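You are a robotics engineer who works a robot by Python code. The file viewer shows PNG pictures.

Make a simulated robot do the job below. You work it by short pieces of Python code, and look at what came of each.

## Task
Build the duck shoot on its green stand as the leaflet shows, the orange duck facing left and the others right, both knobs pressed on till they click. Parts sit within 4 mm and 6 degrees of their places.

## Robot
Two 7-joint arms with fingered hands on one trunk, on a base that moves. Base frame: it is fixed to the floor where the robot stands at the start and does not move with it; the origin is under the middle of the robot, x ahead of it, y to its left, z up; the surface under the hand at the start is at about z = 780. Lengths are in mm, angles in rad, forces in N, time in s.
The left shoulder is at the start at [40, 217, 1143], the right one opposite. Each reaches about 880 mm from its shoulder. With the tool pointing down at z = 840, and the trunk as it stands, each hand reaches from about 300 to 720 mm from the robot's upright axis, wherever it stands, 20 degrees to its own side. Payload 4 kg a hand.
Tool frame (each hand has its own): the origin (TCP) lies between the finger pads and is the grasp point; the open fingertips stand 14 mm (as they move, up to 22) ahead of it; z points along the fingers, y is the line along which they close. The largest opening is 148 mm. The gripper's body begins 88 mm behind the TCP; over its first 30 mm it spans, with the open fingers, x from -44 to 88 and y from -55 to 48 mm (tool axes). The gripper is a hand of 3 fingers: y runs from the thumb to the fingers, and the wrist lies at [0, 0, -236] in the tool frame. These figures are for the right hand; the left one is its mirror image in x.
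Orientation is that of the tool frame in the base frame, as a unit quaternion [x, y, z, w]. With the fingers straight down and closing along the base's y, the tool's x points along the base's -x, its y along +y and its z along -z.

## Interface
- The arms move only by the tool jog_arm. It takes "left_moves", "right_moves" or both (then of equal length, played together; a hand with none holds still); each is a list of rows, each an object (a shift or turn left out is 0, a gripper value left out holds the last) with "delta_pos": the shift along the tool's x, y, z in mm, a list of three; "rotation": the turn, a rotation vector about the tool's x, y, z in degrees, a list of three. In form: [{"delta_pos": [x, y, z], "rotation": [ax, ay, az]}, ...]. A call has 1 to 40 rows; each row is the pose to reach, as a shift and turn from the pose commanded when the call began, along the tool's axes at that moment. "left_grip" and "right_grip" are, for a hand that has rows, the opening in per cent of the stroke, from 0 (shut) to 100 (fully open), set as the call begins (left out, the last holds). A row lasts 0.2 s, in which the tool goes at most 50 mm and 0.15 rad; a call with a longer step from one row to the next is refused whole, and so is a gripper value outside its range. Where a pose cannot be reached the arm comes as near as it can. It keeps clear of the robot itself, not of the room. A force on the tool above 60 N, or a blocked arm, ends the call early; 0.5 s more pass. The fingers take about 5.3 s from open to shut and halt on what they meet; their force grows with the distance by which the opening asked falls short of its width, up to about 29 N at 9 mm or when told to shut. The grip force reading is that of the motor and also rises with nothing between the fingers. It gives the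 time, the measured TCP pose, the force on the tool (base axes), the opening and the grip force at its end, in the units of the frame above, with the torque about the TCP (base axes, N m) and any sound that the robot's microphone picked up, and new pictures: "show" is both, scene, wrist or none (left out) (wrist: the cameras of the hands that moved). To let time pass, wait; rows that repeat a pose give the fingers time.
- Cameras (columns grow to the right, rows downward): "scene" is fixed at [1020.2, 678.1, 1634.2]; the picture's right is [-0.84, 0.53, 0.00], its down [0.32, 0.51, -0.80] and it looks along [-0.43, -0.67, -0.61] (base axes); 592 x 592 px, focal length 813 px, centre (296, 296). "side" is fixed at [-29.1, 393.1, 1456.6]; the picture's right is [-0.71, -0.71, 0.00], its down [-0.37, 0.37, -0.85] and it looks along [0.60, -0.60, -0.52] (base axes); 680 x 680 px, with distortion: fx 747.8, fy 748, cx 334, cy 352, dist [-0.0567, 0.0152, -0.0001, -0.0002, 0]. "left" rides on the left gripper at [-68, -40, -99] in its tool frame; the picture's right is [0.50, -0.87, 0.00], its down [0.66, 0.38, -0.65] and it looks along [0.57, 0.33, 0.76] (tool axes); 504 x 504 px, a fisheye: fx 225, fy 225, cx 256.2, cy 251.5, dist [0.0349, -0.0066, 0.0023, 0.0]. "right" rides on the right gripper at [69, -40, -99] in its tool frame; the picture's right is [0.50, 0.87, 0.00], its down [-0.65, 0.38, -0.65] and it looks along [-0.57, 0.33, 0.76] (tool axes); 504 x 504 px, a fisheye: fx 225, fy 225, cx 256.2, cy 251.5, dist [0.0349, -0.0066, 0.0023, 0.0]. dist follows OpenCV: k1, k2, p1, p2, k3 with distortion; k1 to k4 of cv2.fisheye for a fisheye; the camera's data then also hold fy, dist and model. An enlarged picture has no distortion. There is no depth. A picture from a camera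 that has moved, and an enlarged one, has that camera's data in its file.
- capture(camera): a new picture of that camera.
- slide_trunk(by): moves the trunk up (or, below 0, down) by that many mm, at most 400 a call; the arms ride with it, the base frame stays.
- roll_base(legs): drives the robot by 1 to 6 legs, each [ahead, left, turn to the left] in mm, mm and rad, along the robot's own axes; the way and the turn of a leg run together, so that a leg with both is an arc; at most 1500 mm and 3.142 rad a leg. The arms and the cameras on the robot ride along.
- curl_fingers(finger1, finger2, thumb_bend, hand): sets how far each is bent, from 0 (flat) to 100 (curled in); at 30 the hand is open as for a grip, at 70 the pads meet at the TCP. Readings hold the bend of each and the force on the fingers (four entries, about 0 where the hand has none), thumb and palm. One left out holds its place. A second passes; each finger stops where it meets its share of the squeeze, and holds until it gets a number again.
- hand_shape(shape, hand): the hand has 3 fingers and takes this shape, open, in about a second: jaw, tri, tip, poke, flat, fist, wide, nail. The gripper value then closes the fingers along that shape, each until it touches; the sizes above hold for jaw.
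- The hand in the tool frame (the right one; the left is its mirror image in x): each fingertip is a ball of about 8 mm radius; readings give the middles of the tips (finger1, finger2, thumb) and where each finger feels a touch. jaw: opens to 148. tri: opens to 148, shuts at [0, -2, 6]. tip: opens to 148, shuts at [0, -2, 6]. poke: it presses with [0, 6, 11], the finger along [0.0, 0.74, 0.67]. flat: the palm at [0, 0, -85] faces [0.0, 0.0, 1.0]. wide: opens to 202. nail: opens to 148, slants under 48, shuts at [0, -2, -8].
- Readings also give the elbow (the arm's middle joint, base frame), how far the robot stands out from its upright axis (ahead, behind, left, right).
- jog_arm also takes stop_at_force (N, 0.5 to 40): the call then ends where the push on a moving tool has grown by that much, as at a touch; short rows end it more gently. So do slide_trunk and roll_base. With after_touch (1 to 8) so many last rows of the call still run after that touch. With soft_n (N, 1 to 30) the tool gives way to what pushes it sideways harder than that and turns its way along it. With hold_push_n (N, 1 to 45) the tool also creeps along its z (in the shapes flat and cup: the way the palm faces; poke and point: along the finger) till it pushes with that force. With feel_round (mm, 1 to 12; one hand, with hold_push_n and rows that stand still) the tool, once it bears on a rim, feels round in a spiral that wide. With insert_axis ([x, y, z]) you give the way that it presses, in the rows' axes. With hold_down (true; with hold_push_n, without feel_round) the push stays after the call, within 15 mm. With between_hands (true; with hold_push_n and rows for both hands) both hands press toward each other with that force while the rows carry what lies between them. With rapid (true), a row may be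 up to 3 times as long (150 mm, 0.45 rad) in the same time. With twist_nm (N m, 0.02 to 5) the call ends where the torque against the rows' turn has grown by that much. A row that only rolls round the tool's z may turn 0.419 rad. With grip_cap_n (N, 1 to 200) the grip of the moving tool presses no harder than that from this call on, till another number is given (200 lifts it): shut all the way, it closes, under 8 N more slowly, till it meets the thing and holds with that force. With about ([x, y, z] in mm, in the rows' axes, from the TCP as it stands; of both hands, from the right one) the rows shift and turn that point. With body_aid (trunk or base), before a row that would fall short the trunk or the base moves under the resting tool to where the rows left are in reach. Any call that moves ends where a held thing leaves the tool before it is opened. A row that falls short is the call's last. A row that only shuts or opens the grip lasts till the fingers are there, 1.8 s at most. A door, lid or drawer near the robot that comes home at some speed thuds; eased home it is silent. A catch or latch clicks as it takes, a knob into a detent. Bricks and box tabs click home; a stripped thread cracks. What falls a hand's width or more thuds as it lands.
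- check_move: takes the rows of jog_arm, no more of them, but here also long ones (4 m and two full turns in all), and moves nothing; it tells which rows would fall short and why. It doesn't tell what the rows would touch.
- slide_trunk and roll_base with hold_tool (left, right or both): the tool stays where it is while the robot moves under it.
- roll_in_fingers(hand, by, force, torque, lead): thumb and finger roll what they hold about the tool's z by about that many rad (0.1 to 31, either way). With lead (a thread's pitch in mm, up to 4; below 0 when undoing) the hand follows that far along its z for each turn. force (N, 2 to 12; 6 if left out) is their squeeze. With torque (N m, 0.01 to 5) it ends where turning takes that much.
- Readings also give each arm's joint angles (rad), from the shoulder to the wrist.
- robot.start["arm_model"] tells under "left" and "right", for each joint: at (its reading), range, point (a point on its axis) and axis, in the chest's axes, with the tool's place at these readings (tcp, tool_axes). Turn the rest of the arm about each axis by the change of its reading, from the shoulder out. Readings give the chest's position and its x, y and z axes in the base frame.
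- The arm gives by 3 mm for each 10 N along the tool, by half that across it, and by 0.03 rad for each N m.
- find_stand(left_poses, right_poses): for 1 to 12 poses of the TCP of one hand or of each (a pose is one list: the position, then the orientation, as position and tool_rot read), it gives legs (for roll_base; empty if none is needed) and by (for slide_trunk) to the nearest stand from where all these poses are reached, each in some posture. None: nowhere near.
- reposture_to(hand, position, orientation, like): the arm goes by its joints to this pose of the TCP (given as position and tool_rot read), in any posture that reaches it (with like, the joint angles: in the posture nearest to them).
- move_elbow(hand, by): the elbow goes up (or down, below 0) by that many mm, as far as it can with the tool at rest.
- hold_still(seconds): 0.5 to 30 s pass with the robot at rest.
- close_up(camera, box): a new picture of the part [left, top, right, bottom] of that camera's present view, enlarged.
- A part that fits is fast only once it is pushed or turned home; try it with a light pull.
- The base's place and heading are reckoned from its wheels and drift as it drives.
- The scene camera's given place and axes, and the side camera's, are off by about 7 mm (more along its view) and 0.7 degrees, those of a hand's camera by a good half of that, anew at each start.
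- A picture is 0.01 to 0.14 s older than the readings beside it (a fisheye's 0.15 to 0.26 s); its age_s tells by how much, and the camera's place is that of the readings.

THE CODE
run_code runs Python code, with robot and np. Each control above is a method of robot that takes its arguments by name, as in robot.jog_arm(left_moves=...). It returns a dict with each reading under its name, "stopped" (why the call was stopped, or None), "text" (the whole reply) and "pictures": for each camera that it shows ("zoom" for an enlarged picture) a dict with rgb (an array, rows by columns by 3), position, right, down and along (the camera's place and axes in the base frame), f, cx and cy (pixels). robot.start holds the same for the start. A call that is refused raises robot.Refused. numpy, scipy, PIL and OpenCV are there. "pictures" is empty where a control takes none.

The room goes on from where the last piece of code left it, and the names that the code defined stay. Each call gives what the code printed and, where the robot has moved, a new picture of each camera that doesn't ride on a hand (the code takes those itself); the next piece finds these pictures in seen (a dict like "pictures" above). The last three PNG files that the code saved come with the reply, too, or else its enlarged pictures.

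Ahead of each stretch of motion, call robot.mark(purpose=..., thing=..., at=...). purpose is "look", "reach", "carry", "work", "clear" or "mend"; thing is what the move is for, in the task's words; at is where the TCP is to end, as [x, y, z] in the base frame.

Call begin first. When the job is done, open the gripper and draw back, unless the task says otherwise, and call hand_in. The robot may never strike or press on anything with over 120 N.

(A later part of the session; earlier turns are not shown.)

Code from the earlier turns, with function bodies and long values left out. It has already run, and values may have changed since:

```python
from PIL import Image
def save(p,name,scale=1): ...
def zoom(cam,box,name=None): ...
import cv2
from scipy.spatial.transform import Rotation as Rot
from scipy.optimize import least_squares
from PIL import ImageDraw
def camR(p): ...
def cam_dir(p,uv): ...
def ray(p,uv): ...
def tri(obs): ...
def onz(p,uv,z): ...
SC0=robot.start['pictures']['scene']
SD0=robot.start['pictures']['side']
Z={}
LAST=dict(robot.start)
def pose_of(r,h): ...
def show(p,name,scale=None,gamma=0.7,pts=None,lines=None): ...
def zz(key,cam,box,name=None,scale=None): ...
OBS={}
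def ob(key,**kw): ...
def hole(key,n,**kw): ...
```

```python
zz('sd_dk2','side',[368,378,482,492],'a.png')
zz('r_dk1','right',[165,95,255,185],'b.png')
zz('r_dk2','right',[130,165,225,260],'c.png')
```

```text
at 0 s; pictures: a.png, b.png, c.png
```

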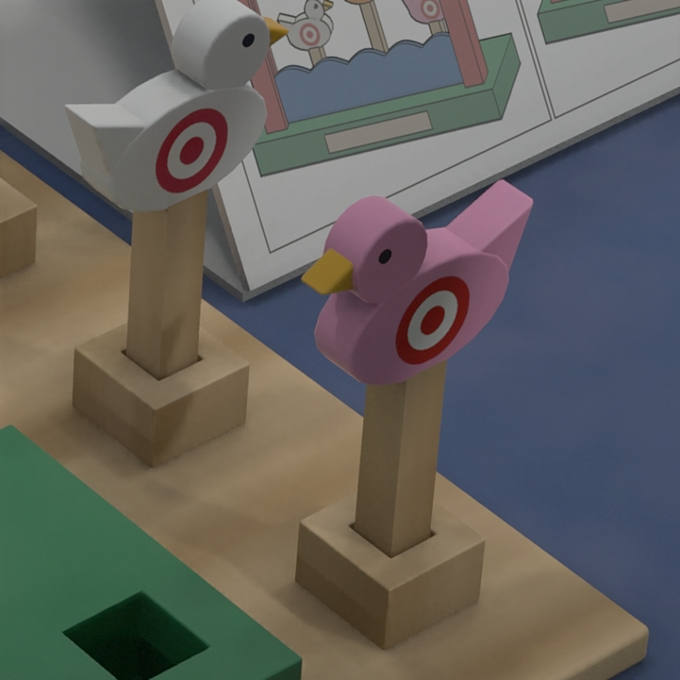

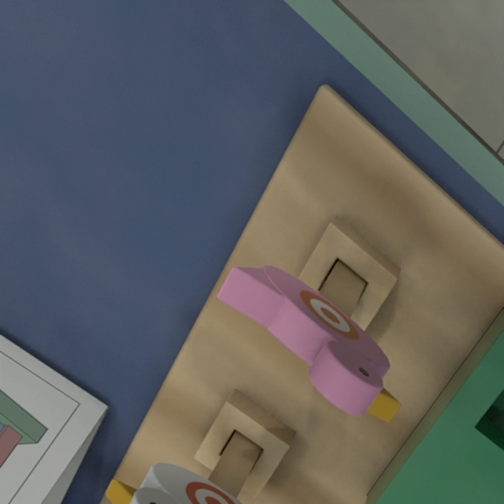

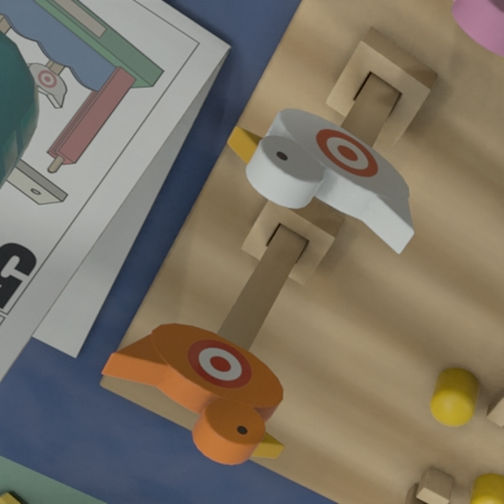

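```python
def proj(p,X):
    X=np.atleast_2d(np.array(X,float)); c=(X-np.array(p['position']))@camR(p)
    K=np.array([[p['f'],0,p['cx']],[0,p.get('fy',p['f']),p['cy']],[0,0,1]])
    if p.get('dist') is None: return c[:,:2]/c[:,2:]*[K[0,0],K[1,1]]+[p['cx'],p['cy']]
    if p.get('model')=='fisheye': return cv2.fisheye.projectPoints(c.reshape(-1,1,3),np.zeros(3),np.zeros(3),K,np.array(p['dist'],float))[0][:,0]
    return cv2.projectPoints(c,np.zeros(3),np.zeros(3),K,np.array(p['dist'],float))[0][:,0]
TIPS0=np.array([[71,41,6],[-71,41,6],[0,-82,6]],float)
def tips_w(r,h,t=None):
    P,R=pose_of(r,h); return P+np.array(r[h+'_fingertips'] if t is None else t)@R.T
p=zz('sc_rh','scene',[285,75,405,195]); show(p,'a.png',pts=proj(p,tips_w(LAST,'right',TIPS0))); print(proj(p,tips_w(LAST,'right',TIPS0)))
p=zz('sc_lh','scene',[375,240,525,390]); show(p,'b.png',pts=proj(p,tips_w(LAST,'left',TIPS0))); print(proj(p,tips_w(LAST,'left',TIPS0)))
p=zz('sd_rh','side',[355,205,505,355]); show(p,'c.png',pts=proj(p,tips_w(LAST,'right',TIPS0))); print(proj(p,tips_w(LAST,'right',TIPS0)))
```

```text
[[490.68 357.67]
 [ 90.13 481.66]
 [ 69.28 259.39]]
[[504.   328.22]
 [128.17 502.45]
 [ 59.46 195.73]]
[[558.52 579.58]
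 [ 88.97 377.91]
 [615.75 313.65]]
at 0 s; pictures: a.png, b.png, c.png
```

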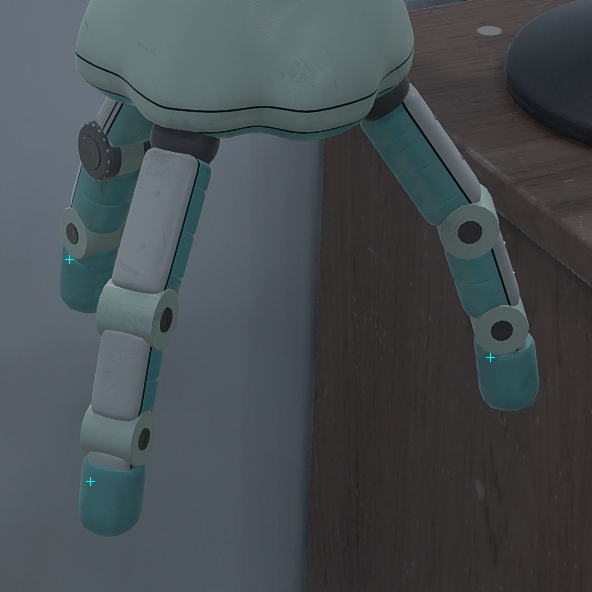

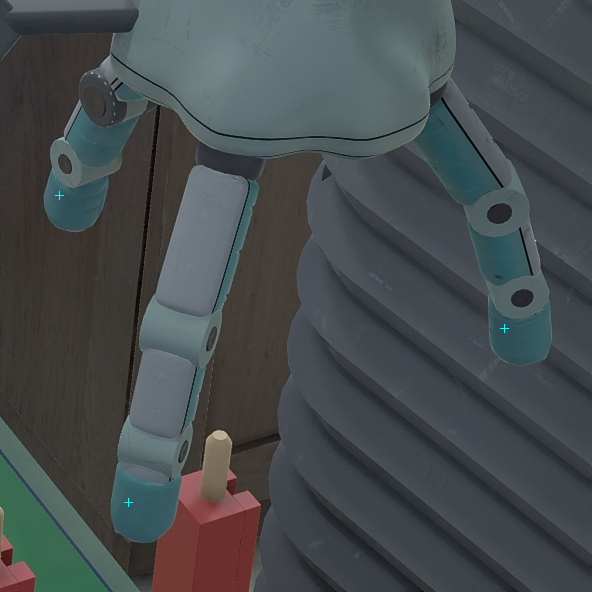

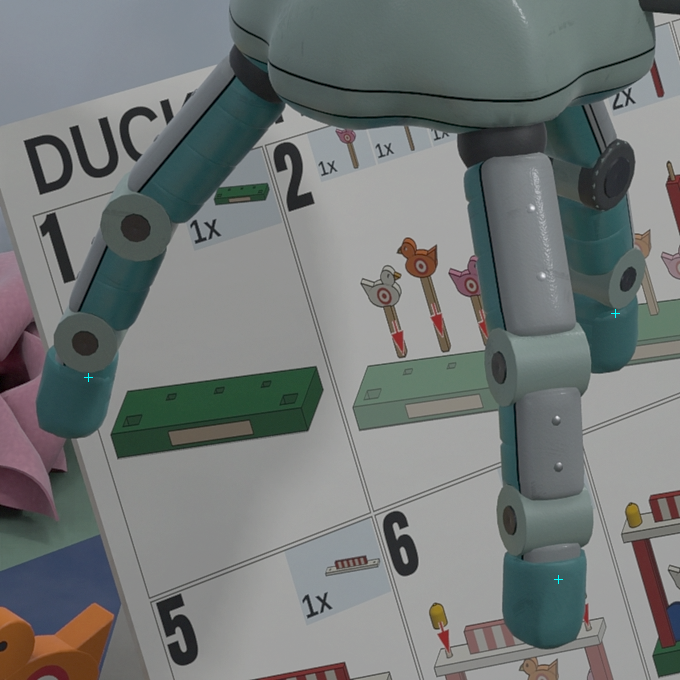

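```python
hole('sc_dk1','HO',BR=(134,447),BL=(168,513),FL=(274,484)); hole('sd_dk1','HO',BL=(150,508),FL=(225,566),FR=(322,521)); hole('r_dk2','HO',BR=(243,247),FL=(335,238))
hole('sc_dk1','HW',BR=(411,374),BL=(451,436),FL=(552,410)); hole('sd_dk2','HW',BL=(74,347),FL=(155,409),FR=(249,364)); hole('r_dk2','HW',FR=(361,41),BR=(325,104),FL=(432,91))
hole('sc_dk2','HP',BR=(321,367),BL=(365,426),FL=(462,400)); hole('sd_dk2','HP',BL=(300,521),FL=(390,590),FR=(485,540)); hole('r_dk1','HP',FR=(331,222),FL=(396,277))
ob('sd_dk1',Ot=(261,190),Oe=(207,121),Wt=(483,465),We=(542,350)); ob('r_dk2',Ot=(219,363),Oe=(242,430),Wt=(347,152),We=(282,156))
ob('sd_dk2',Pt=(433,320),Pe=(385,257)); ob('r_dk1',Pt=(329,315),Pe=(363,372))
zz('sc_po1','scene',[350,335,450,435],'a.png')
zz('sc_po2','scene',[342,405,442,505],'b.png')
p=zz('sd_lh','side',[25,370,225,570]); show(p,'c.png',scale=1.5,pts=proj(p,tips_w(LAST,'left',TIPS0)))
```

```text
at 0 s; pictures: a.png, b.png, c.png
```

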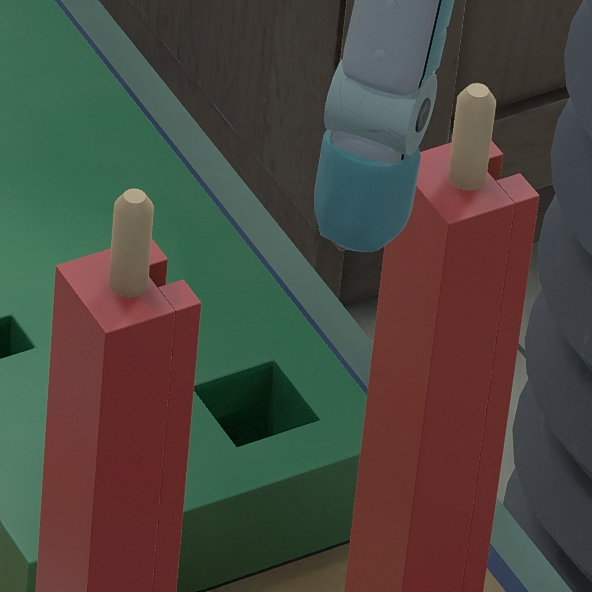

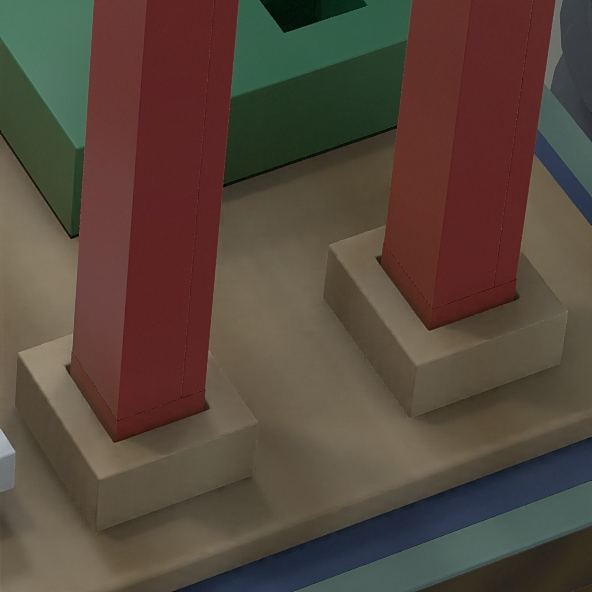

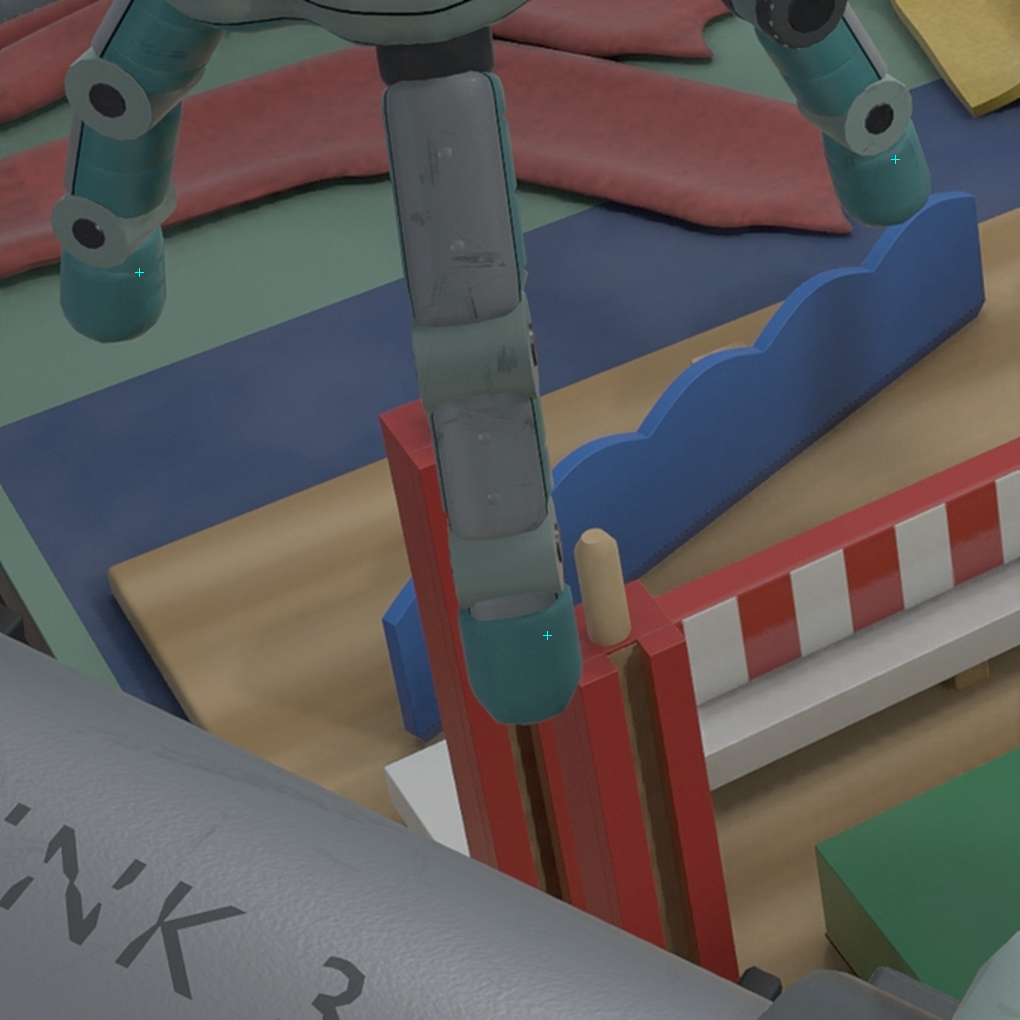

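```python
zz('l_po1','left',[195,35,280,120],'a.png')
zz('l_po2','left',[225,120,310,205],'b.png')
zz('r_po','right',[300,255,390,345],'c.png')
```

```text
at 0 s; pictures: a.png, b.png, c.png
```

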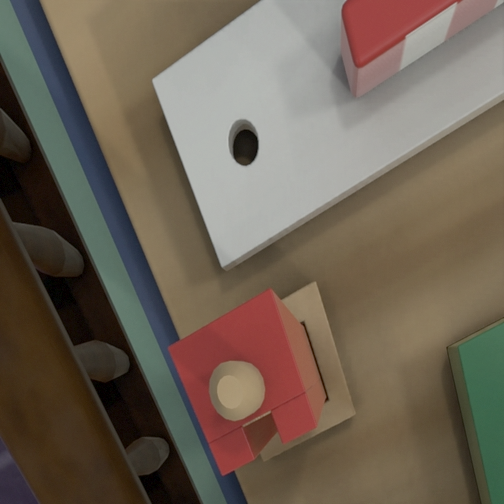

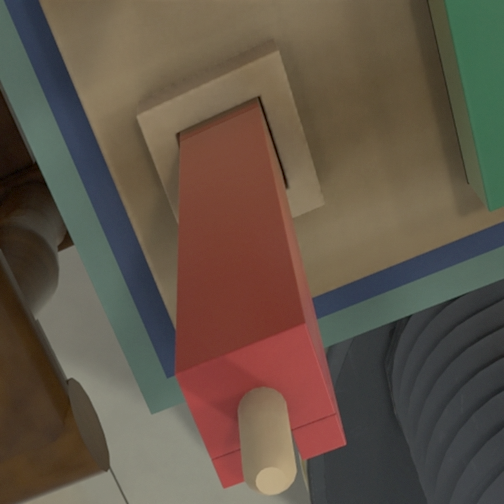

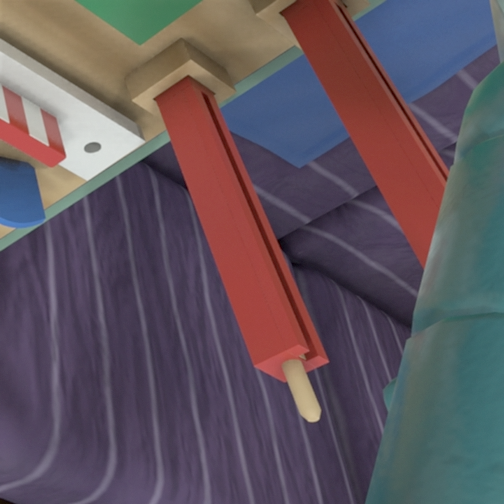

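```python
zz('sc_w1','scene',[165,335,285,455],'a.png')
zz('sc_w2','scene',[245,405,350,510],'b.png')
zz('sd_w1','side',[195,385,315,505],'c.png')
```

```text
at 0 s; pictures: a.png, b.png, c.png
```

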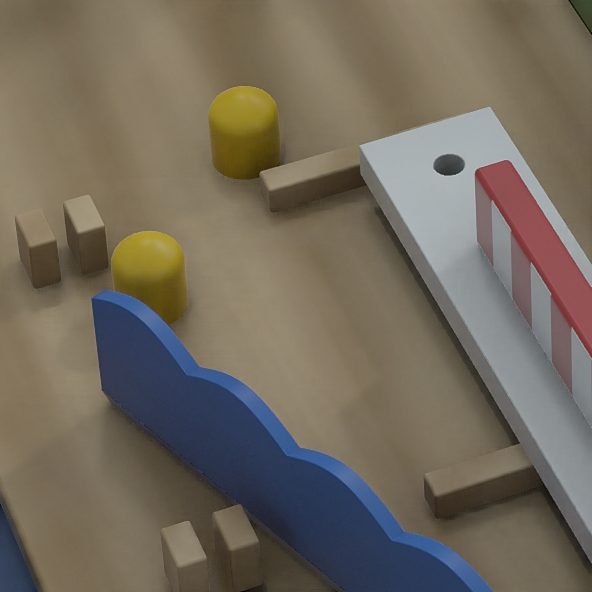

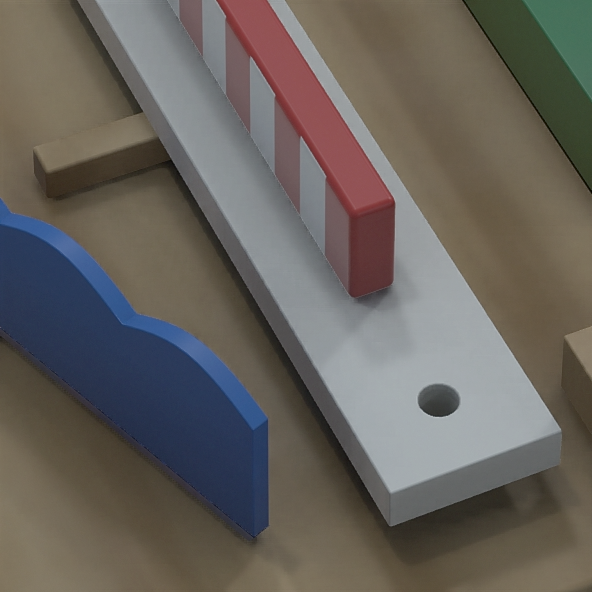

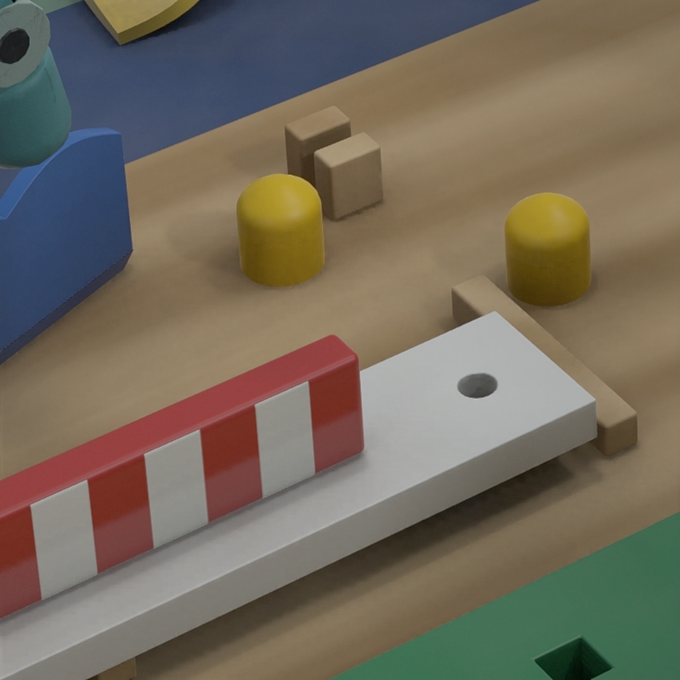

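```python
ob('sc_po1',A_tip=(134,196),A_BR=(56,266),A_BL=(106,333),A_FL=(201,303),Q_tip=(477,91),Q_BL=(446,224),Q_FL=(539,196))
ob('l_po1',A_BL=(168,346),A_BR=(272,288),A_FL=(223,476),A_FR=(318,426),A_tip=(231,389),RF_BL=(152,79),RF_FL=(222,266),RH_L=(244,142),HA_BR=(316,282),HA_FR=(355,413))
ob('l_po2',Q_BL=(177,377),Q_BR=(304,322),Q_FL=(223,488),Q_FR=(346,444),Q_tip=(269,481),HB_BL=(137,116),HB_BR=(279,50),HB_FR=(325,203))
ob('r_po',A_BR=(255,366),A_FR=(299,344),A_FL=(328,362),A_tip=(313,419),RH_L=(92,147),RF_FL=(143,142))
s=lambda a,b:(a/1.5,b/1.5)
ob('sd_lh',Q_tip=s(595,537),Q_FR=s(686,641),A_BL=s(381,415),RF_BL=s(385,770),L2=s(113,293),L1=s(523,668),L3=s(882,184))
ob('sc_w1',RF_BR=(360,147),RF_FR=(490,107),RH_R=(449,165))
ob('sc_w2',RF_BL=(389,493),RF_FL=(561,430),RH_L=(438,400))
ob('sd_w1',RF_BR=(495,311),RF_FR=(596,402),RH_R=(477,385))
ob('r_rf',RF_BR=(232,194),RF_FR=(302,116),RH_R=(310,183))
ob('sc_po2',HA_BR=(17,353),HB_BR=(328,246),HB_BL=(416,363))
ob('sc_rh',R1=(508,382),R2=(110,507),R3=(88,286)); ob('sc_lh',L1=(521,337),L2=(143,513),L3=(73,205)); ob('sd_rh',R1=(543,613),R2=(72,403),R3=(603,341))
KNOWN={}
for i,X in enumerate(tips_w(robot.start,'right',TIPS0)): KNOWN['R%d'%(i+1)]=(X,1.2)
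for i,X in enumerate(tips_w(robot.start,'left',TIPS0)): KNOWN['L%d'%(i+1)]=(X,1.2)
CAMS=['scene','side','left','right']
CORR={c:np.zeros(6) for c in CAMS}
def corrected(p,corr=None):
    c=(corr or CORR)[p['cam']]; R=camR(p); q=dict(p)
    q['position']=np.array(p['position'],float)+R@c[:3]
    R2=R@Rot.from_rotvec(c[3:]/1000).as_matrix()
    q['right'],q['down'],q['along']=R2.T
    return q
PLANES=[[n+'_'+k for n in('PR','PL','D1','D2','D3','S') for k in('FR','FL','BR','BL')]]
def BA(verbose=True):
    global PTS
    names=[n for n in OBS if len(OBS[n])>=2 or n in KNOWN]
    X0=np.array([tri([(corrected(Z[k]),uv) for k,uv in OBS[n].items()])[0] if n not in KNOWN else KNOWN[n][0] for n in names])
    rows=[(i,k,uv) for i,n in enumerate(names) for k,uv in OBS[n].items()]
    I=np.array([r[0] for r in rows]); C=np.array([CAMS.index(Z[r[1]]['cam']) for r in rows])
    D=np.array([cam_dir(Z[k],uv)[0] for _,k,uv in rows]); O=np.array([Z[k]['position'] for _,k,_ in rows],float); RR=np.array([camR(Z[k]) for _,k,_ in rows])
    SG=np.array([1.0 if names[i] in KNOWN else 0.35 for i in I])
    def f(x,full=False):
        c=x[:24].reshape(4,6); X=x[24:].reshape(-1,3)
        dR=Rot.from_rotvec(c[:,3:]/1000).as_matrix()
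        o=O+np.einsum('nij,nj->ni',RR,c[C,:3]); d=np.einsum('nij,njk,nk->ni',RR,dR[C],D)
        e=np.cross(X[I]-o,d)
        if full: return e
        res=[(e/SG[:,None]).ravel()]
        res.append((c/np.array([[5,5,8,8,8,8]]*2+[[3,3,4,5,5,5]]*2)).ravel())
        for n in KNOWN:
            if n in names: res.append((X[names.index(n)]-KNOWN[n][0])/KNOWN[n][1])
        for pl in PLANES:
            zs=np.array([X[names.index(n),2] for n in pl if n in names]); res.append((zs-zs.mean())/0.2)
        return np.concatenate(res)
    x0=np.r_[np.concatenate([CORR[c] for c in CAMS]),X0.ravel()]
    s=least_squares(f,x0,loss='soft_l1',f_scale=2)
    for i,c in enumerate(CAMS): CORR[c]=s.x[6*i:6*i+6]
    PTS=dict(zip(names,s.x[24:].reshape(-1,3)))
    e=np.linalg.norm(f(s.x,True),axis=1)
    print('rms',np.sqrt((e**2).mean()),CORR)
    for (i,k,uv),ee in zip(rows,e):
        if ee>0.8: print('  out',names[i],k,round(ee,2))
BA()
for n in PTS: print(n,PTS[n], PTS[n]-KNOWN[n][0] if n in KNOWN else '')
```

```text
rms 0.2566752109476377 {'scene': array([-0.23,  3.73, -5.25,  7.87, -4.74, -0.69]), 'side': array([ 2.36, -1.66,  2.11,  5.75,  1.43, -1.98]), 'left': array([-0.67, -1.04,  1.52,  0.74, -3.49,  6.05]), 'right': array([ 0.68, -3.52,  6.43,  5.03, -0.69,  0.36])}
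  out L2 sd_lh 0.85
PR_FR [ 421.6  -185.02  820.3 ] 
PR_BR [ 443.37 -188.33  820.36] 
PR_FL [ 424.64 -163.16  820.24] 
PR_BL [ 446.6  -166.03  820.25] 
D3_FR [ 478.69 -143.07  820.42] 
D3_BR [ 491.04 -144.93  820.26] 
D3_FL [ 480.61 -130.77  820.34] 
D3_BL [ 492.89 -132.62  820.25] 
D2_FR [488.74 -74.13 820.41] 
D2_BR [500.88 -75.94 820.25] 
D2_FL [490.62 -61.88 820.33] 
D2_BL [502.8  -63.46 820.26] 
S_BR [ 502.79 -210.58  820.26] 
S_FR [ 405.03 -196.4   820.15] 
D1_FR [498.83  -5.03 820.35] 
D1_BR [510.91  -7.06 820.28] 
D1_FL [500.58   7.17 820.31] 
D1_BL [512.68   5.48 820.27] 
PL_FR [454.34  41.75 820.34] 
PL_BR [476.19  38.4  820.37] 
PL_FL [457.55  63.62 820.3 ] 
PL_BL [479.55  60.57 820.3 ] 
S_BL [543.09  64.86 820.16] 
B_BL [543.2   65.26 790.92] 
B_FR [ 404.86 -196.26  791.01] 
S_FL [445.22  79.09 820.16] 
HO_BR [ 596.03 -294.25  808.5 ] 
HO_BL [ 601.09 -265.48  808.  ] 
HO_FL [ 571.97 -261.23  808.21] 
HW_BR [ 518.11 -283.05  809.03] 
HW_BL [ 522.1  -253.88  808.48] 
HW_FL [ 493.15 -249.6   808.35] 
HW_FR [ 489.16 -279.23  807.87] 
HP_BL [ 443.23 -242.69  808.08] 
HP_FL [ 414.14 -239.16  807.57] 
HP_FR [ 409.88 -267.65  807.91] 
Ot [ 578.79 -277.71  902.53] 
Oe [ 581.07 -261.48  926.86] 
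Wt [ 499.61 -266.08  870.84] 
We [ 497.62 -281.62  895.12] 
Pt [ 420.75 -254.81  870.77] 
Pe [ 423.52 -238.93  894.52] 
A_tip [567.   122.25 988.93] 
A_BR [575.85 110.1  964.97] 
A_BL [579.03 131.35 964.7 ] 
A_FL [557.7  134.62 965.01] 
Q_tip [488.06 133.85 988.52] 
Q_BL [500.4  142.77 964.98] 
Q_FL [479.08 146.21 964.81] 
A_FR [554.4  113.09 964.84] 
RF_BL [645.3  119.62 811.51] 
RF_FL [602.61 125.24 812.43] 
RH_L [621.12 102.93 812.22] 
HA_BR [583.29  99.52 807.82] 
Q_FR [475.75 124.71 964.43] 
HB_BL [510.34 150.04 808.95] 
HB_BR [504.59 110.99 807.66] 
L2 [ 563.09  184.15 1031.6 ] [0.28 0.11 0.74]
L1 [ 420.01  183.82 1031.83] [-0.8   0.06  0.69]
L3 [ 491.69   60.   1031.62] [-0.37 -0.9   0.63]
RF_BR [ 609.79 -146.12  812.25] 
RF_FR [ 566.64 -140.39  812.19] 
RH_R [ 591.   -123.93  812.46] 
R1 [ 329.82 -169.11 1081.1 ] [ 0.05  0.16 -0.56]
R2 [ 472.23 -169.11 1081.2 ] [ 0.46  0.44 -0.18]
R3 [ 400.8  -292.49 1081.41] [ 0.27 -0.07 -0.35]
at 0 s; pictures: none, as the robot has not moved
```

```python
CZ=lambda k:corrected(Z[k])
def T(**kw): return tri([(CZ(k),uv) for k,uv in kw.items()])
def cen(n): return np.mean([PTS[n+'_'+k] for k in('FR','FL','BR','BL')],axis=0)
H={n:cen(n) for n in('PR','PL','D1','D2','D3')}
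U=H['PL']-H['PR'];U[2]=0;U/=np.linalg.norm(U);V=np.array([U[1],-U[0],0]);UP=np.array([0,0,1.])
print(H,U,V,np.degrees(np.arctan2(V[1],V[0])))
def onvert(k,uv,X):
    o,d=ray(CZ(k),uv); t=((X[:2]-o[:2])@d[:2])/(d[:2]@d[:2]); return o+t*d
print('PL floor',onvert('l_st1',(209,376),PTS['PL_FR']))
def rect(p,o,a,b,ra,rb,s=8,grid=10,gamma=0.7):
    aa=np.arange(ra[0],ra[1],1/s); bb=np.arange(rb[1],rb[0],-1/s)
    A,B=np.meshgrid(aa,bb); X=np.array(o)+A[...,None]*a+B[...,None]*b
    uv=proj(p,X.reshape(-1,3)).reshape(A.shape+(2,)).astype(np.float32)
    im=cv2.remap(np.asarray(p['rgb']).astype(np.uint8),uv[...,0],uv[...,1],cv2.INTER_CUBIC)
    im=Image.fromarray(((im/255.)**gamma*255).astype(np.uint8)); d=ImageDraw.Draw(im,'RGBA')
    for g in range(int(np.ceil(ra[0]/grid))*grid,int(ra[1])+1,grid):
        x=(g-ra[0])*s; d.line([x,0,x,im.height],fill=(255,255,0,160 if g==0 else 60)); d.text((x+2,2),str(g),fill=(255,255,0))
    for g in range(int(np.ceil(rb[0]/grid))*grid,int(rb[1])+1,grid):
        y=(rb[1]-g)*s; d.line([0,y,im.width,y],fill=(255,255,0,160 if g==0 else 60)); d.text((2,y+2),str(g),fill=(255,255,0))
    return im
def hcat(ims):
    o=Image.new('RGB',(sum(i.width for i in ims),max(i.height for i in ims)));x=0
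    for i in ims:o.paste(i,(x,0));x+=i.width
    return o
def vcat(ims):
    o=Image.new('RGB',(max(i.width for i in ims),sum(i.height for i in ims)));y=0
    for i in ims:o.paste(i,(0,y));y+=i.height
    return o
hcat([rect(CZ('sd_dk1'),PTS['Ot'],-U,UP,(-40,40),(-120,40),5),rect(CZ('sd_dk2'),PTS['Wt'],-U,UP,(-40,40),(-120,40),5),rect(CZ('sd_dk2'),PTS['Pt'],-U,UP,(-40,40),(-120,40),5)]).save('a.png')
# back targets
for k,uv,n in(('sc_dk1',(156,178),'Ot'),('sc_dk1',(452,208),'Wt'),('sc_dk2',(370,199),'Pt')):
    X=onz(CZ(k),uv,PTS[n][2]); print(n,X,(X-PTS[n])@V,(X-PTS[n])@U)
for n in('HO','HW','HP'):
    c={}
    for k in('FR','FL','BR','BL'):
        c[k]=np.mean([onz(CZ(kk),uv,808.1) for kk,uv in OBS[n+'_'+k].items()],axis=0)
    H[n]=np.mean(list(c.values()),axis=0); v=c['BL']-c['FL']+c['BR']-c['FR']; u=c['BL']-c['BR']+c['FL']-c['FR']
    print(n,H[n],np.degrees(np.arctan2(v[1],v[0])),np.degrees(np.arctan2(-u[0],u[1])))
# wave
print('wave top right end front',T(sc_w1=(107,290),sd_w1=(121,133)))
print('wave top left end front',T(sc_w2=(268,418),sd_lh=(395/1.5,625/1.5)))
print('wave top left end back',T(sc_w2=(252,427),sd_lh=(383/1.5,617/1.5)))
print('wave low right end',T(r_rf=(205,366),sd_w1=(133,250)))
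print('knob1 top',T(sc_w1=(244,103),sd_w1=(547,212),r_rf=(116,188)))
print('knob2 top',T(sc_w1=(148,249),sd_w1=(279,193),r_rf=(166,323)))
print('stick top corner',T(sd_w1=(637,412),r_rf=(266,80)))
zz('l_w','left',[195,0,285,70],'b.png')
zz('sc_wave','scene',[170,370,310,510]); zz('sc_roof','scene',[220,345,380,505]);zz('sd_roof','side',[140,400,320,580])
```

```text
{'PR': array([ 434.05, -175.64,  820.29]), 'PL': array([466.91,  51.09, 820.33]), 'D1': array([505.75,   0.14, 820.3 ]), 'D2': array([495.76, -68.85, 820.31]), 'D3': array([ 485.81, -137.85,  820.32])} [0.14 0.99 0.  ] [ 0.99 -0.14  0.  ] -8.244719037669016
PL floor [454.6   41.32 795.53]
Ot [ 589.82 -280.14  902.53] 11.2642703552787 -0.8259603537160078
Wt [ 511.36 -267.88  870.84] 11.890845439448542 -0.0894532845571459
Pt [ 432.44 -257.    870.77] 11.881644737862992 -0.49410130890383125
HO [ 584.31 -278.08  808.1 ] -7.760693250384378 -8.639516213080121
HW [ 505.63 -266.68  808.1 ] -8.879361455467599 -8.09952060746172
HP [ 426.64 -255.21  808.1 ] -7.935381430059754 -8.347357020511264
wave top right end front (array([ 711.36, -110.1 ,  832.85]), [0.1, 0.1])
wave top left end front (array([666.19, 101.26, 832.44]), [0.0, 0.0])
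wave top left end back (array([670.7 , 101.85, 832.67]), [0.1, 0.1])
wave low right end (array([ 711.52, -110.35,  795.97]), [0.3, 0.3])
knob1 top (array([ 630.31, -183.32,  811.74]), [0.2, 1.1, 1.2])
knob2 top (array([ 684.76, -139.62,  811.49]), [0.7, 1.4, 1.8])
stick top corner (array([ 567.45, -154.69,  799.97]), [0.1, 0.1])
at 0 s; pictures: a.png, b.png
```

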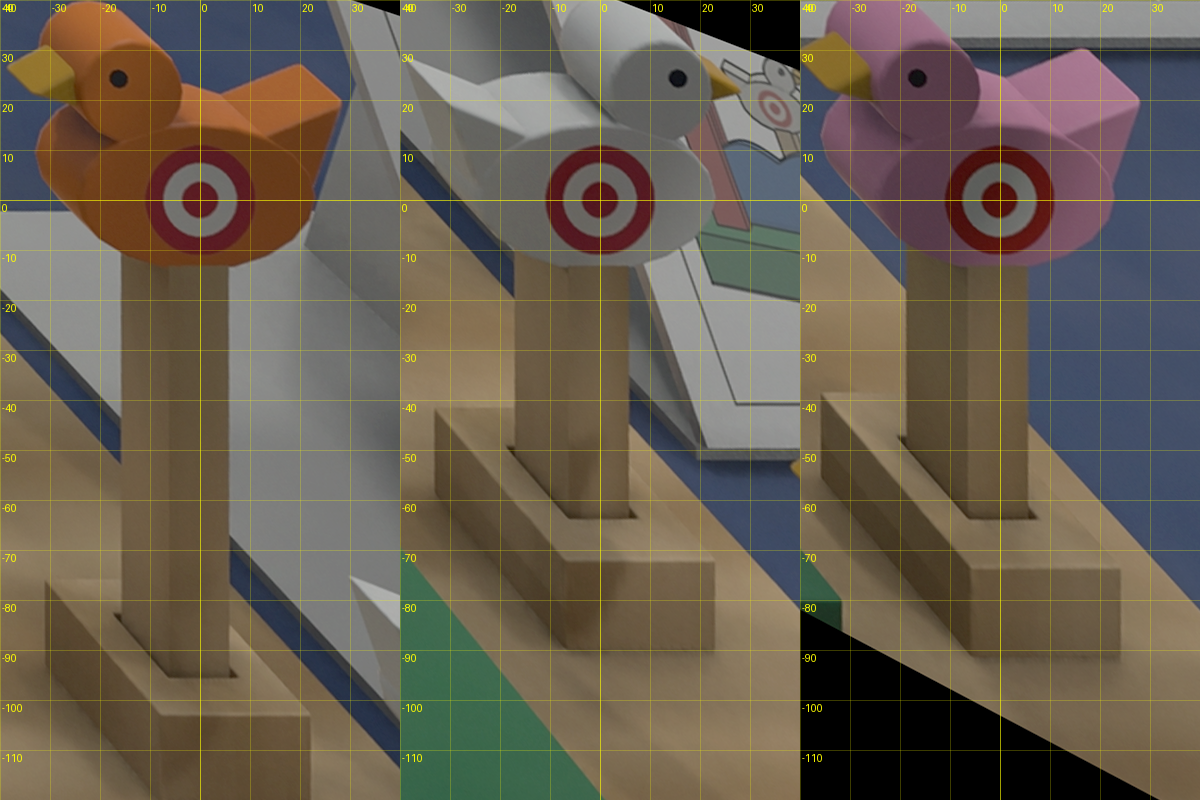

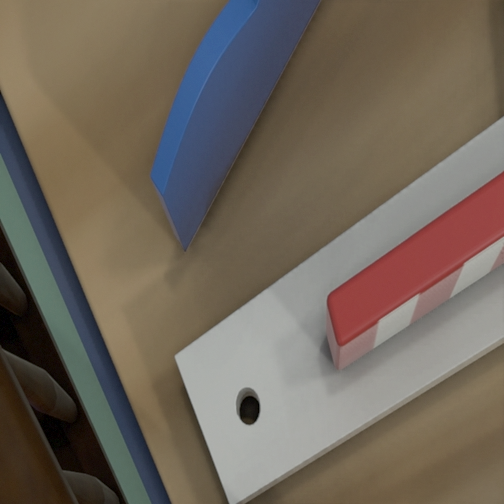

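```python
from scipy.interpolate import PchipInterpolator, BSpline
YAW0=np.degrees(np.arctan2(V[1],V[0]))
RD=np.array([[-1,0,0],[0,1,0],[0,0,-1.]])
def Rz(a): return Rot.from_euler('z',a,degrees=True).as_matrix()
def down(yaw): return Rz(yaw)@RD
def yaw_of(R): 
    M=R@RD.T; return np.degrees(np.arctan2(M[1,0]-M[0,1],M[0,0]+M[1,1]))
CMD={h:pose_of(LAST,h) for h in('left','right')}
def rows_of(h,poses,base=None):
    P0,R0_=base or CMD[h]
    return [{'delta_pos':[float(x) for x in R0_.T@(P-P0)],'rotation':[float(x) for x in Rot.from_matrix(R0_.T@R).as_rotvec(degrees=True)]} for P,R in poses]
def chk(h,wps):
    r=robot.check_move(**{h+'_moves':rows_of(h,[(np.array(P,float),down(y) if np.isscalar(y) else y) for P,y in wps])}); print(r['text']); return r
a=YAW0+90
W=H['HW'];Pk=H['HP'];O_=H['HO']
at=lambda P,z:np.array([P[0],P[1],z],float)
chk('right',[(at(W,960),a),(at(W,880),a),(at(W,930),a),(at(H['D1'],930),a),(at(H['D1'],885),a),(at(H['D1'],960),a),(at(Pk,960),a),(at(Pk,880),a),(at(Pk,930),a),(at(H['D3'],930),a+90),(at(H['D3'],930),a+179),(at(H['D3'],885),a+179),(at(O_,990),a+179),(at(O_,910),a+179),(at(H['D2'],960),a+179)])
chk('right',[(at(Pk,960),a-180),(at(Pk,880),a-180),(at(Pk,930),a-180),(at(H['D3'],930),a-90),(at(H['D3'],930),a),(at(H['D3'],885),a)])
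SCc=corrected(dict(SC0,cam='scene'));SDc=corrected(dict(SD0,cam='side'))
print('leaflet TL',tri([(SCc,(70,86)),(SDc,(351,233))]),tri([(SCc,(97,135)),(SDc,(351,233))]),'BL',tri([(SCc,(230,300)),(SDc,(409,427))]))
zz('sc_leaf','scene',[40,70,290,340],'a.png')
zz('sd_leaf','side',[330,170,600,440],'b.png')
```

```text
right hand would fall short: row 11, 12, 13, 15 (row 11: joint 5, 7 at its end (1 is at the shoulder); short by 1.0 mm and 0.384 rad; another posture of the arm reaches the last pose; with body_aid the robot looks for a place from which the rows are in reach)
right fingertips at the last pose, as now bent (base frame): [[547.0, -4.0, 956.0], [524.0, -144.0, 955.0], [414.0, -55.0, 955.0]]
right hand would fall short: row 1, 2, 3, 4 (row 1: joint 5, 6, 7 at its end (1 is at the shoulder); short by 11.0 mm and 0.14 rad; another posture of the arm reaches the last pose; with body_aid the robot looks for a place from which the rows are in reach)
right fingertips at the last pose, as now bent (base frame): [[435.0, -201.0, 880.0], [455.0, -61.0, 880.0], [566.0, -148.0, 880.0]]
leaflet TL (array([ 700.43, -396.7 , 1106.45]), [78.7, 78.7]) (array([ 689.25, -378.23, 1073.97]), [40.6, 40.6]) BL (array([ 527.62, -325.44,  785.74]), [1.1, 1.1])
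at 0 s; pictures: scene, side, a.png, b.png
```

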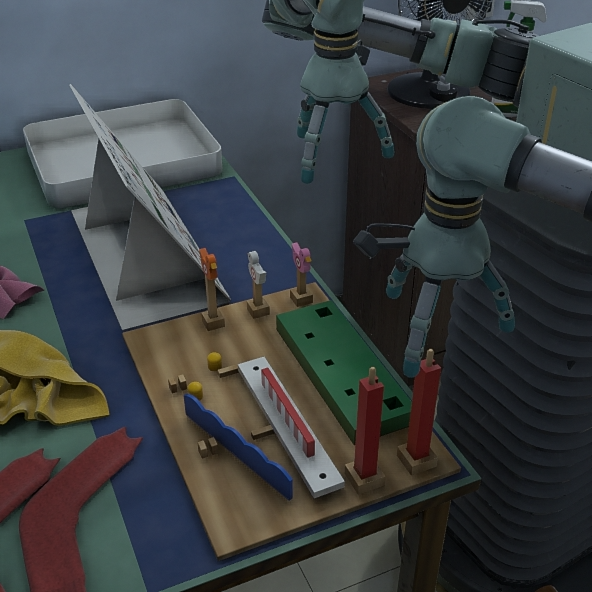

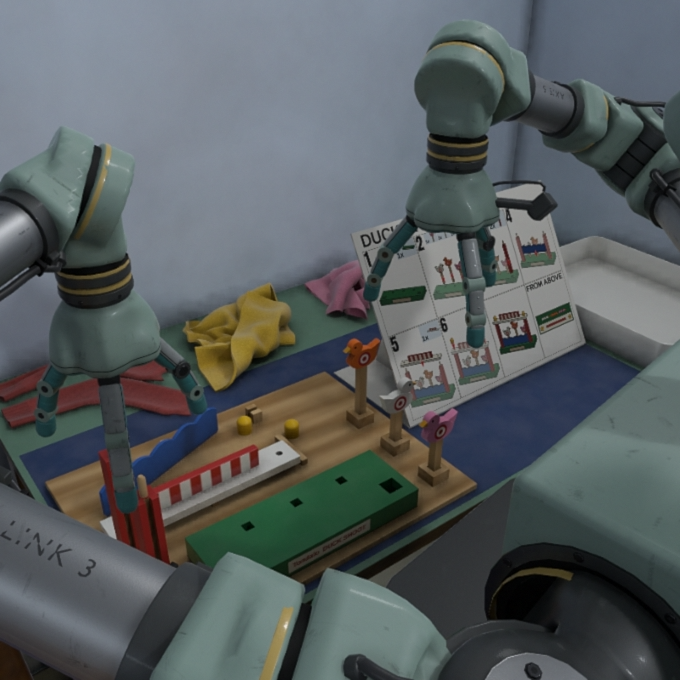

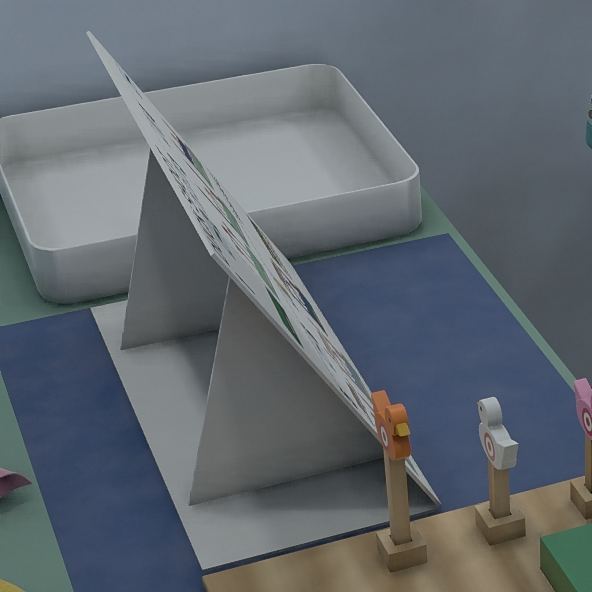

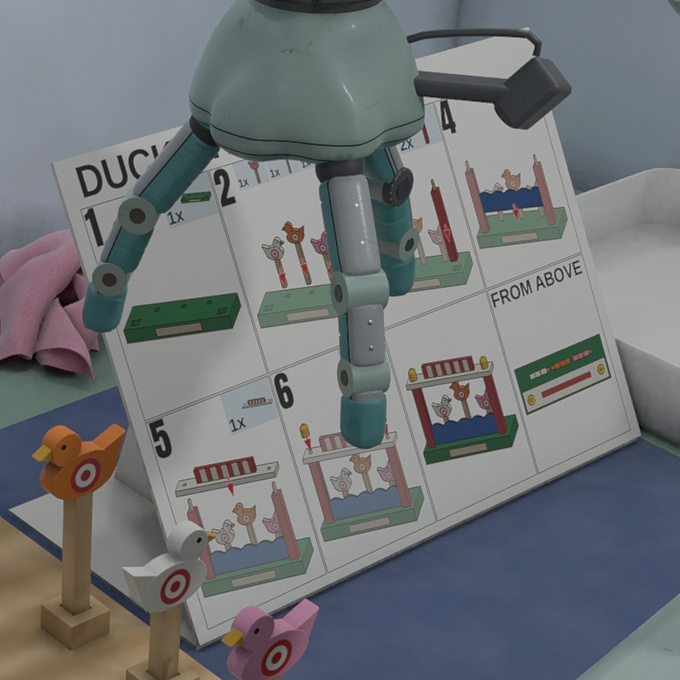

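```python
print('leaf TL',T(sc_leaf=(213,255),sd_leaf=(54,162)),'TR',T(sc_leaf=(89,32),sd_leaf=(525,29)),'BL',T(sc_leaf=(439,505),sd_leaf=(197,648)))
def okp(h,wps):
    r=robot.check_move(**{h+'_moves':rows_of(h,[(np.array(P,float),down(y) if np.isscalar(y) else y) for P,y in wps])}); return r['text'].split('\n')[0]
for nm,P,z in(('pink',Pk,880),('pinkhi',Pk,930),('D3',H['D3'],885),('D3hi',H['D3'],930),('orange',O_,920),('D1',H['D1'],900),('D2',H['D2'],930)):
    print(nm,'neg -60..-130:',okp('right',[(at(P,z),0)]+[(at(P,z),y) for y in range(-60,-131,-10)])[:150])
    print(nm,'pos 220..290:',okp('right',[(at(P,z),110)]+[(at(P,z),y) for y in range(220,291,10)])[:150])
```

```text
leaf TL (array([ 674.04, -347.28, 1044.04]), [0.8, 0.8]) TR (array([ 614.2 , -757.78, 1044.63]), [0.4, 0.4]) BL (array([ 527.22, -325.19,  784.67]), [1.4, 1.4])
pink neg -60..-130: right hand would fall short: row 5, 6, 7, 8, 9 (row 5: joint 5, 7 at its end (1 is at the shoulder); short by 2.0 mm and 0.122 rad; another posture of
pink pos 220..290: right hand would fall short: row 2, 3, 4, 5, 6, 7, 8 (row 2: joint 5, 7 at its end (1 is at the shoulder); short by 1.0 mm and 0.995 rad; another post
pinkhi neg -60..-130: right hand would fall short: row 5, 6, 7, 8, 9 (row 5: joint 5, 7 at its end (1 is at the shoulder); short by 2.0 mm and 0.052 rad; another posture of
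pinkhi pos 220..290: right hand would fall short: row 2, 3, 4, 5, 6, 7 (row 2: joint 5, 7 at its end (1 is at the shoulder); short by 2.0 mm and 0.925 rad; another posture
D3 neg -60..-130: right hand would fall short: row 4, 5, 6, 7, 8, 9 (row 4: joint 5, 7 at its end (1 is at the shoulder); short by 2.0 mm and 0.105 rad; another posture
D3 pos 220..290: right hand would fall short: row 2, 3, 4, 5, 6, 7, 8, 9 (row 2: joint 5, 7 at its end (1 is at the shoulder); short by 1.0 mm and 1.152 rad; another p
D3hi neg -60..-130: right hand would fall short: row 5, 6, 7, 8, 9 (row 5: joint 5, 7 at its end (1 is at the shoulder); short by 2.0 mm and 0.209 rad; another posture of
D3hi pos 220..290: right hand would fall short: row 2, 3, 4, 5, 6, 7, 8 (row 2: joint 5, 7 at its end (1 is at the shoulder); short by 1.0 mm and 1.082 rad; another post
orange neg -60..-130: right hand would fall short: row 7, 8, 9 (row 7: joint 5, 7 at its end (1 is at the shoulder); short by 2.0 mm and 0.105 rad; another posture of the a
orange pos 220..290: right hand would fall short: row 2, 3, 4, 5, 6 (row 2: joint 5, 7 at its end (1 is at the shoulder); short by 1.0 mm and 0.628 rad; another posture of
D1 neg -60..-130: right hand would fall short: row 3, 4, 5, 6, 7, 8, 9 (row 3: joint 5, 7 at its end (1 is at the shoulder); short by 2.0 mm and 0.052 rad; another post
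D1 pos 220..290: right hand would fall short: row 2, 3, 4, 5, 6, 7, 8, 9 (row 2: joint 5, 7 at its end (1 is at the shoulder); short by 2.0 mm and 1.274 rad; another p
D2 neg -60..-130: right hand would fall short: row 4, 5, 6, 7, 8, 9 (row 4: joint 5, 7 at its end (1 is at the shoulder); short by 2.0 mm and 0.14 rad; another posture 
D2 pos 220..290: right hand would fall short: row 2, 3, 4, 5, 6, 7, 8, 9 (row 2: joint 5, 7 at its end (1 is at the shoulder); short by 3.0 mm and 1.169 rad; another p
at 0 s; pictures: scene, side
```

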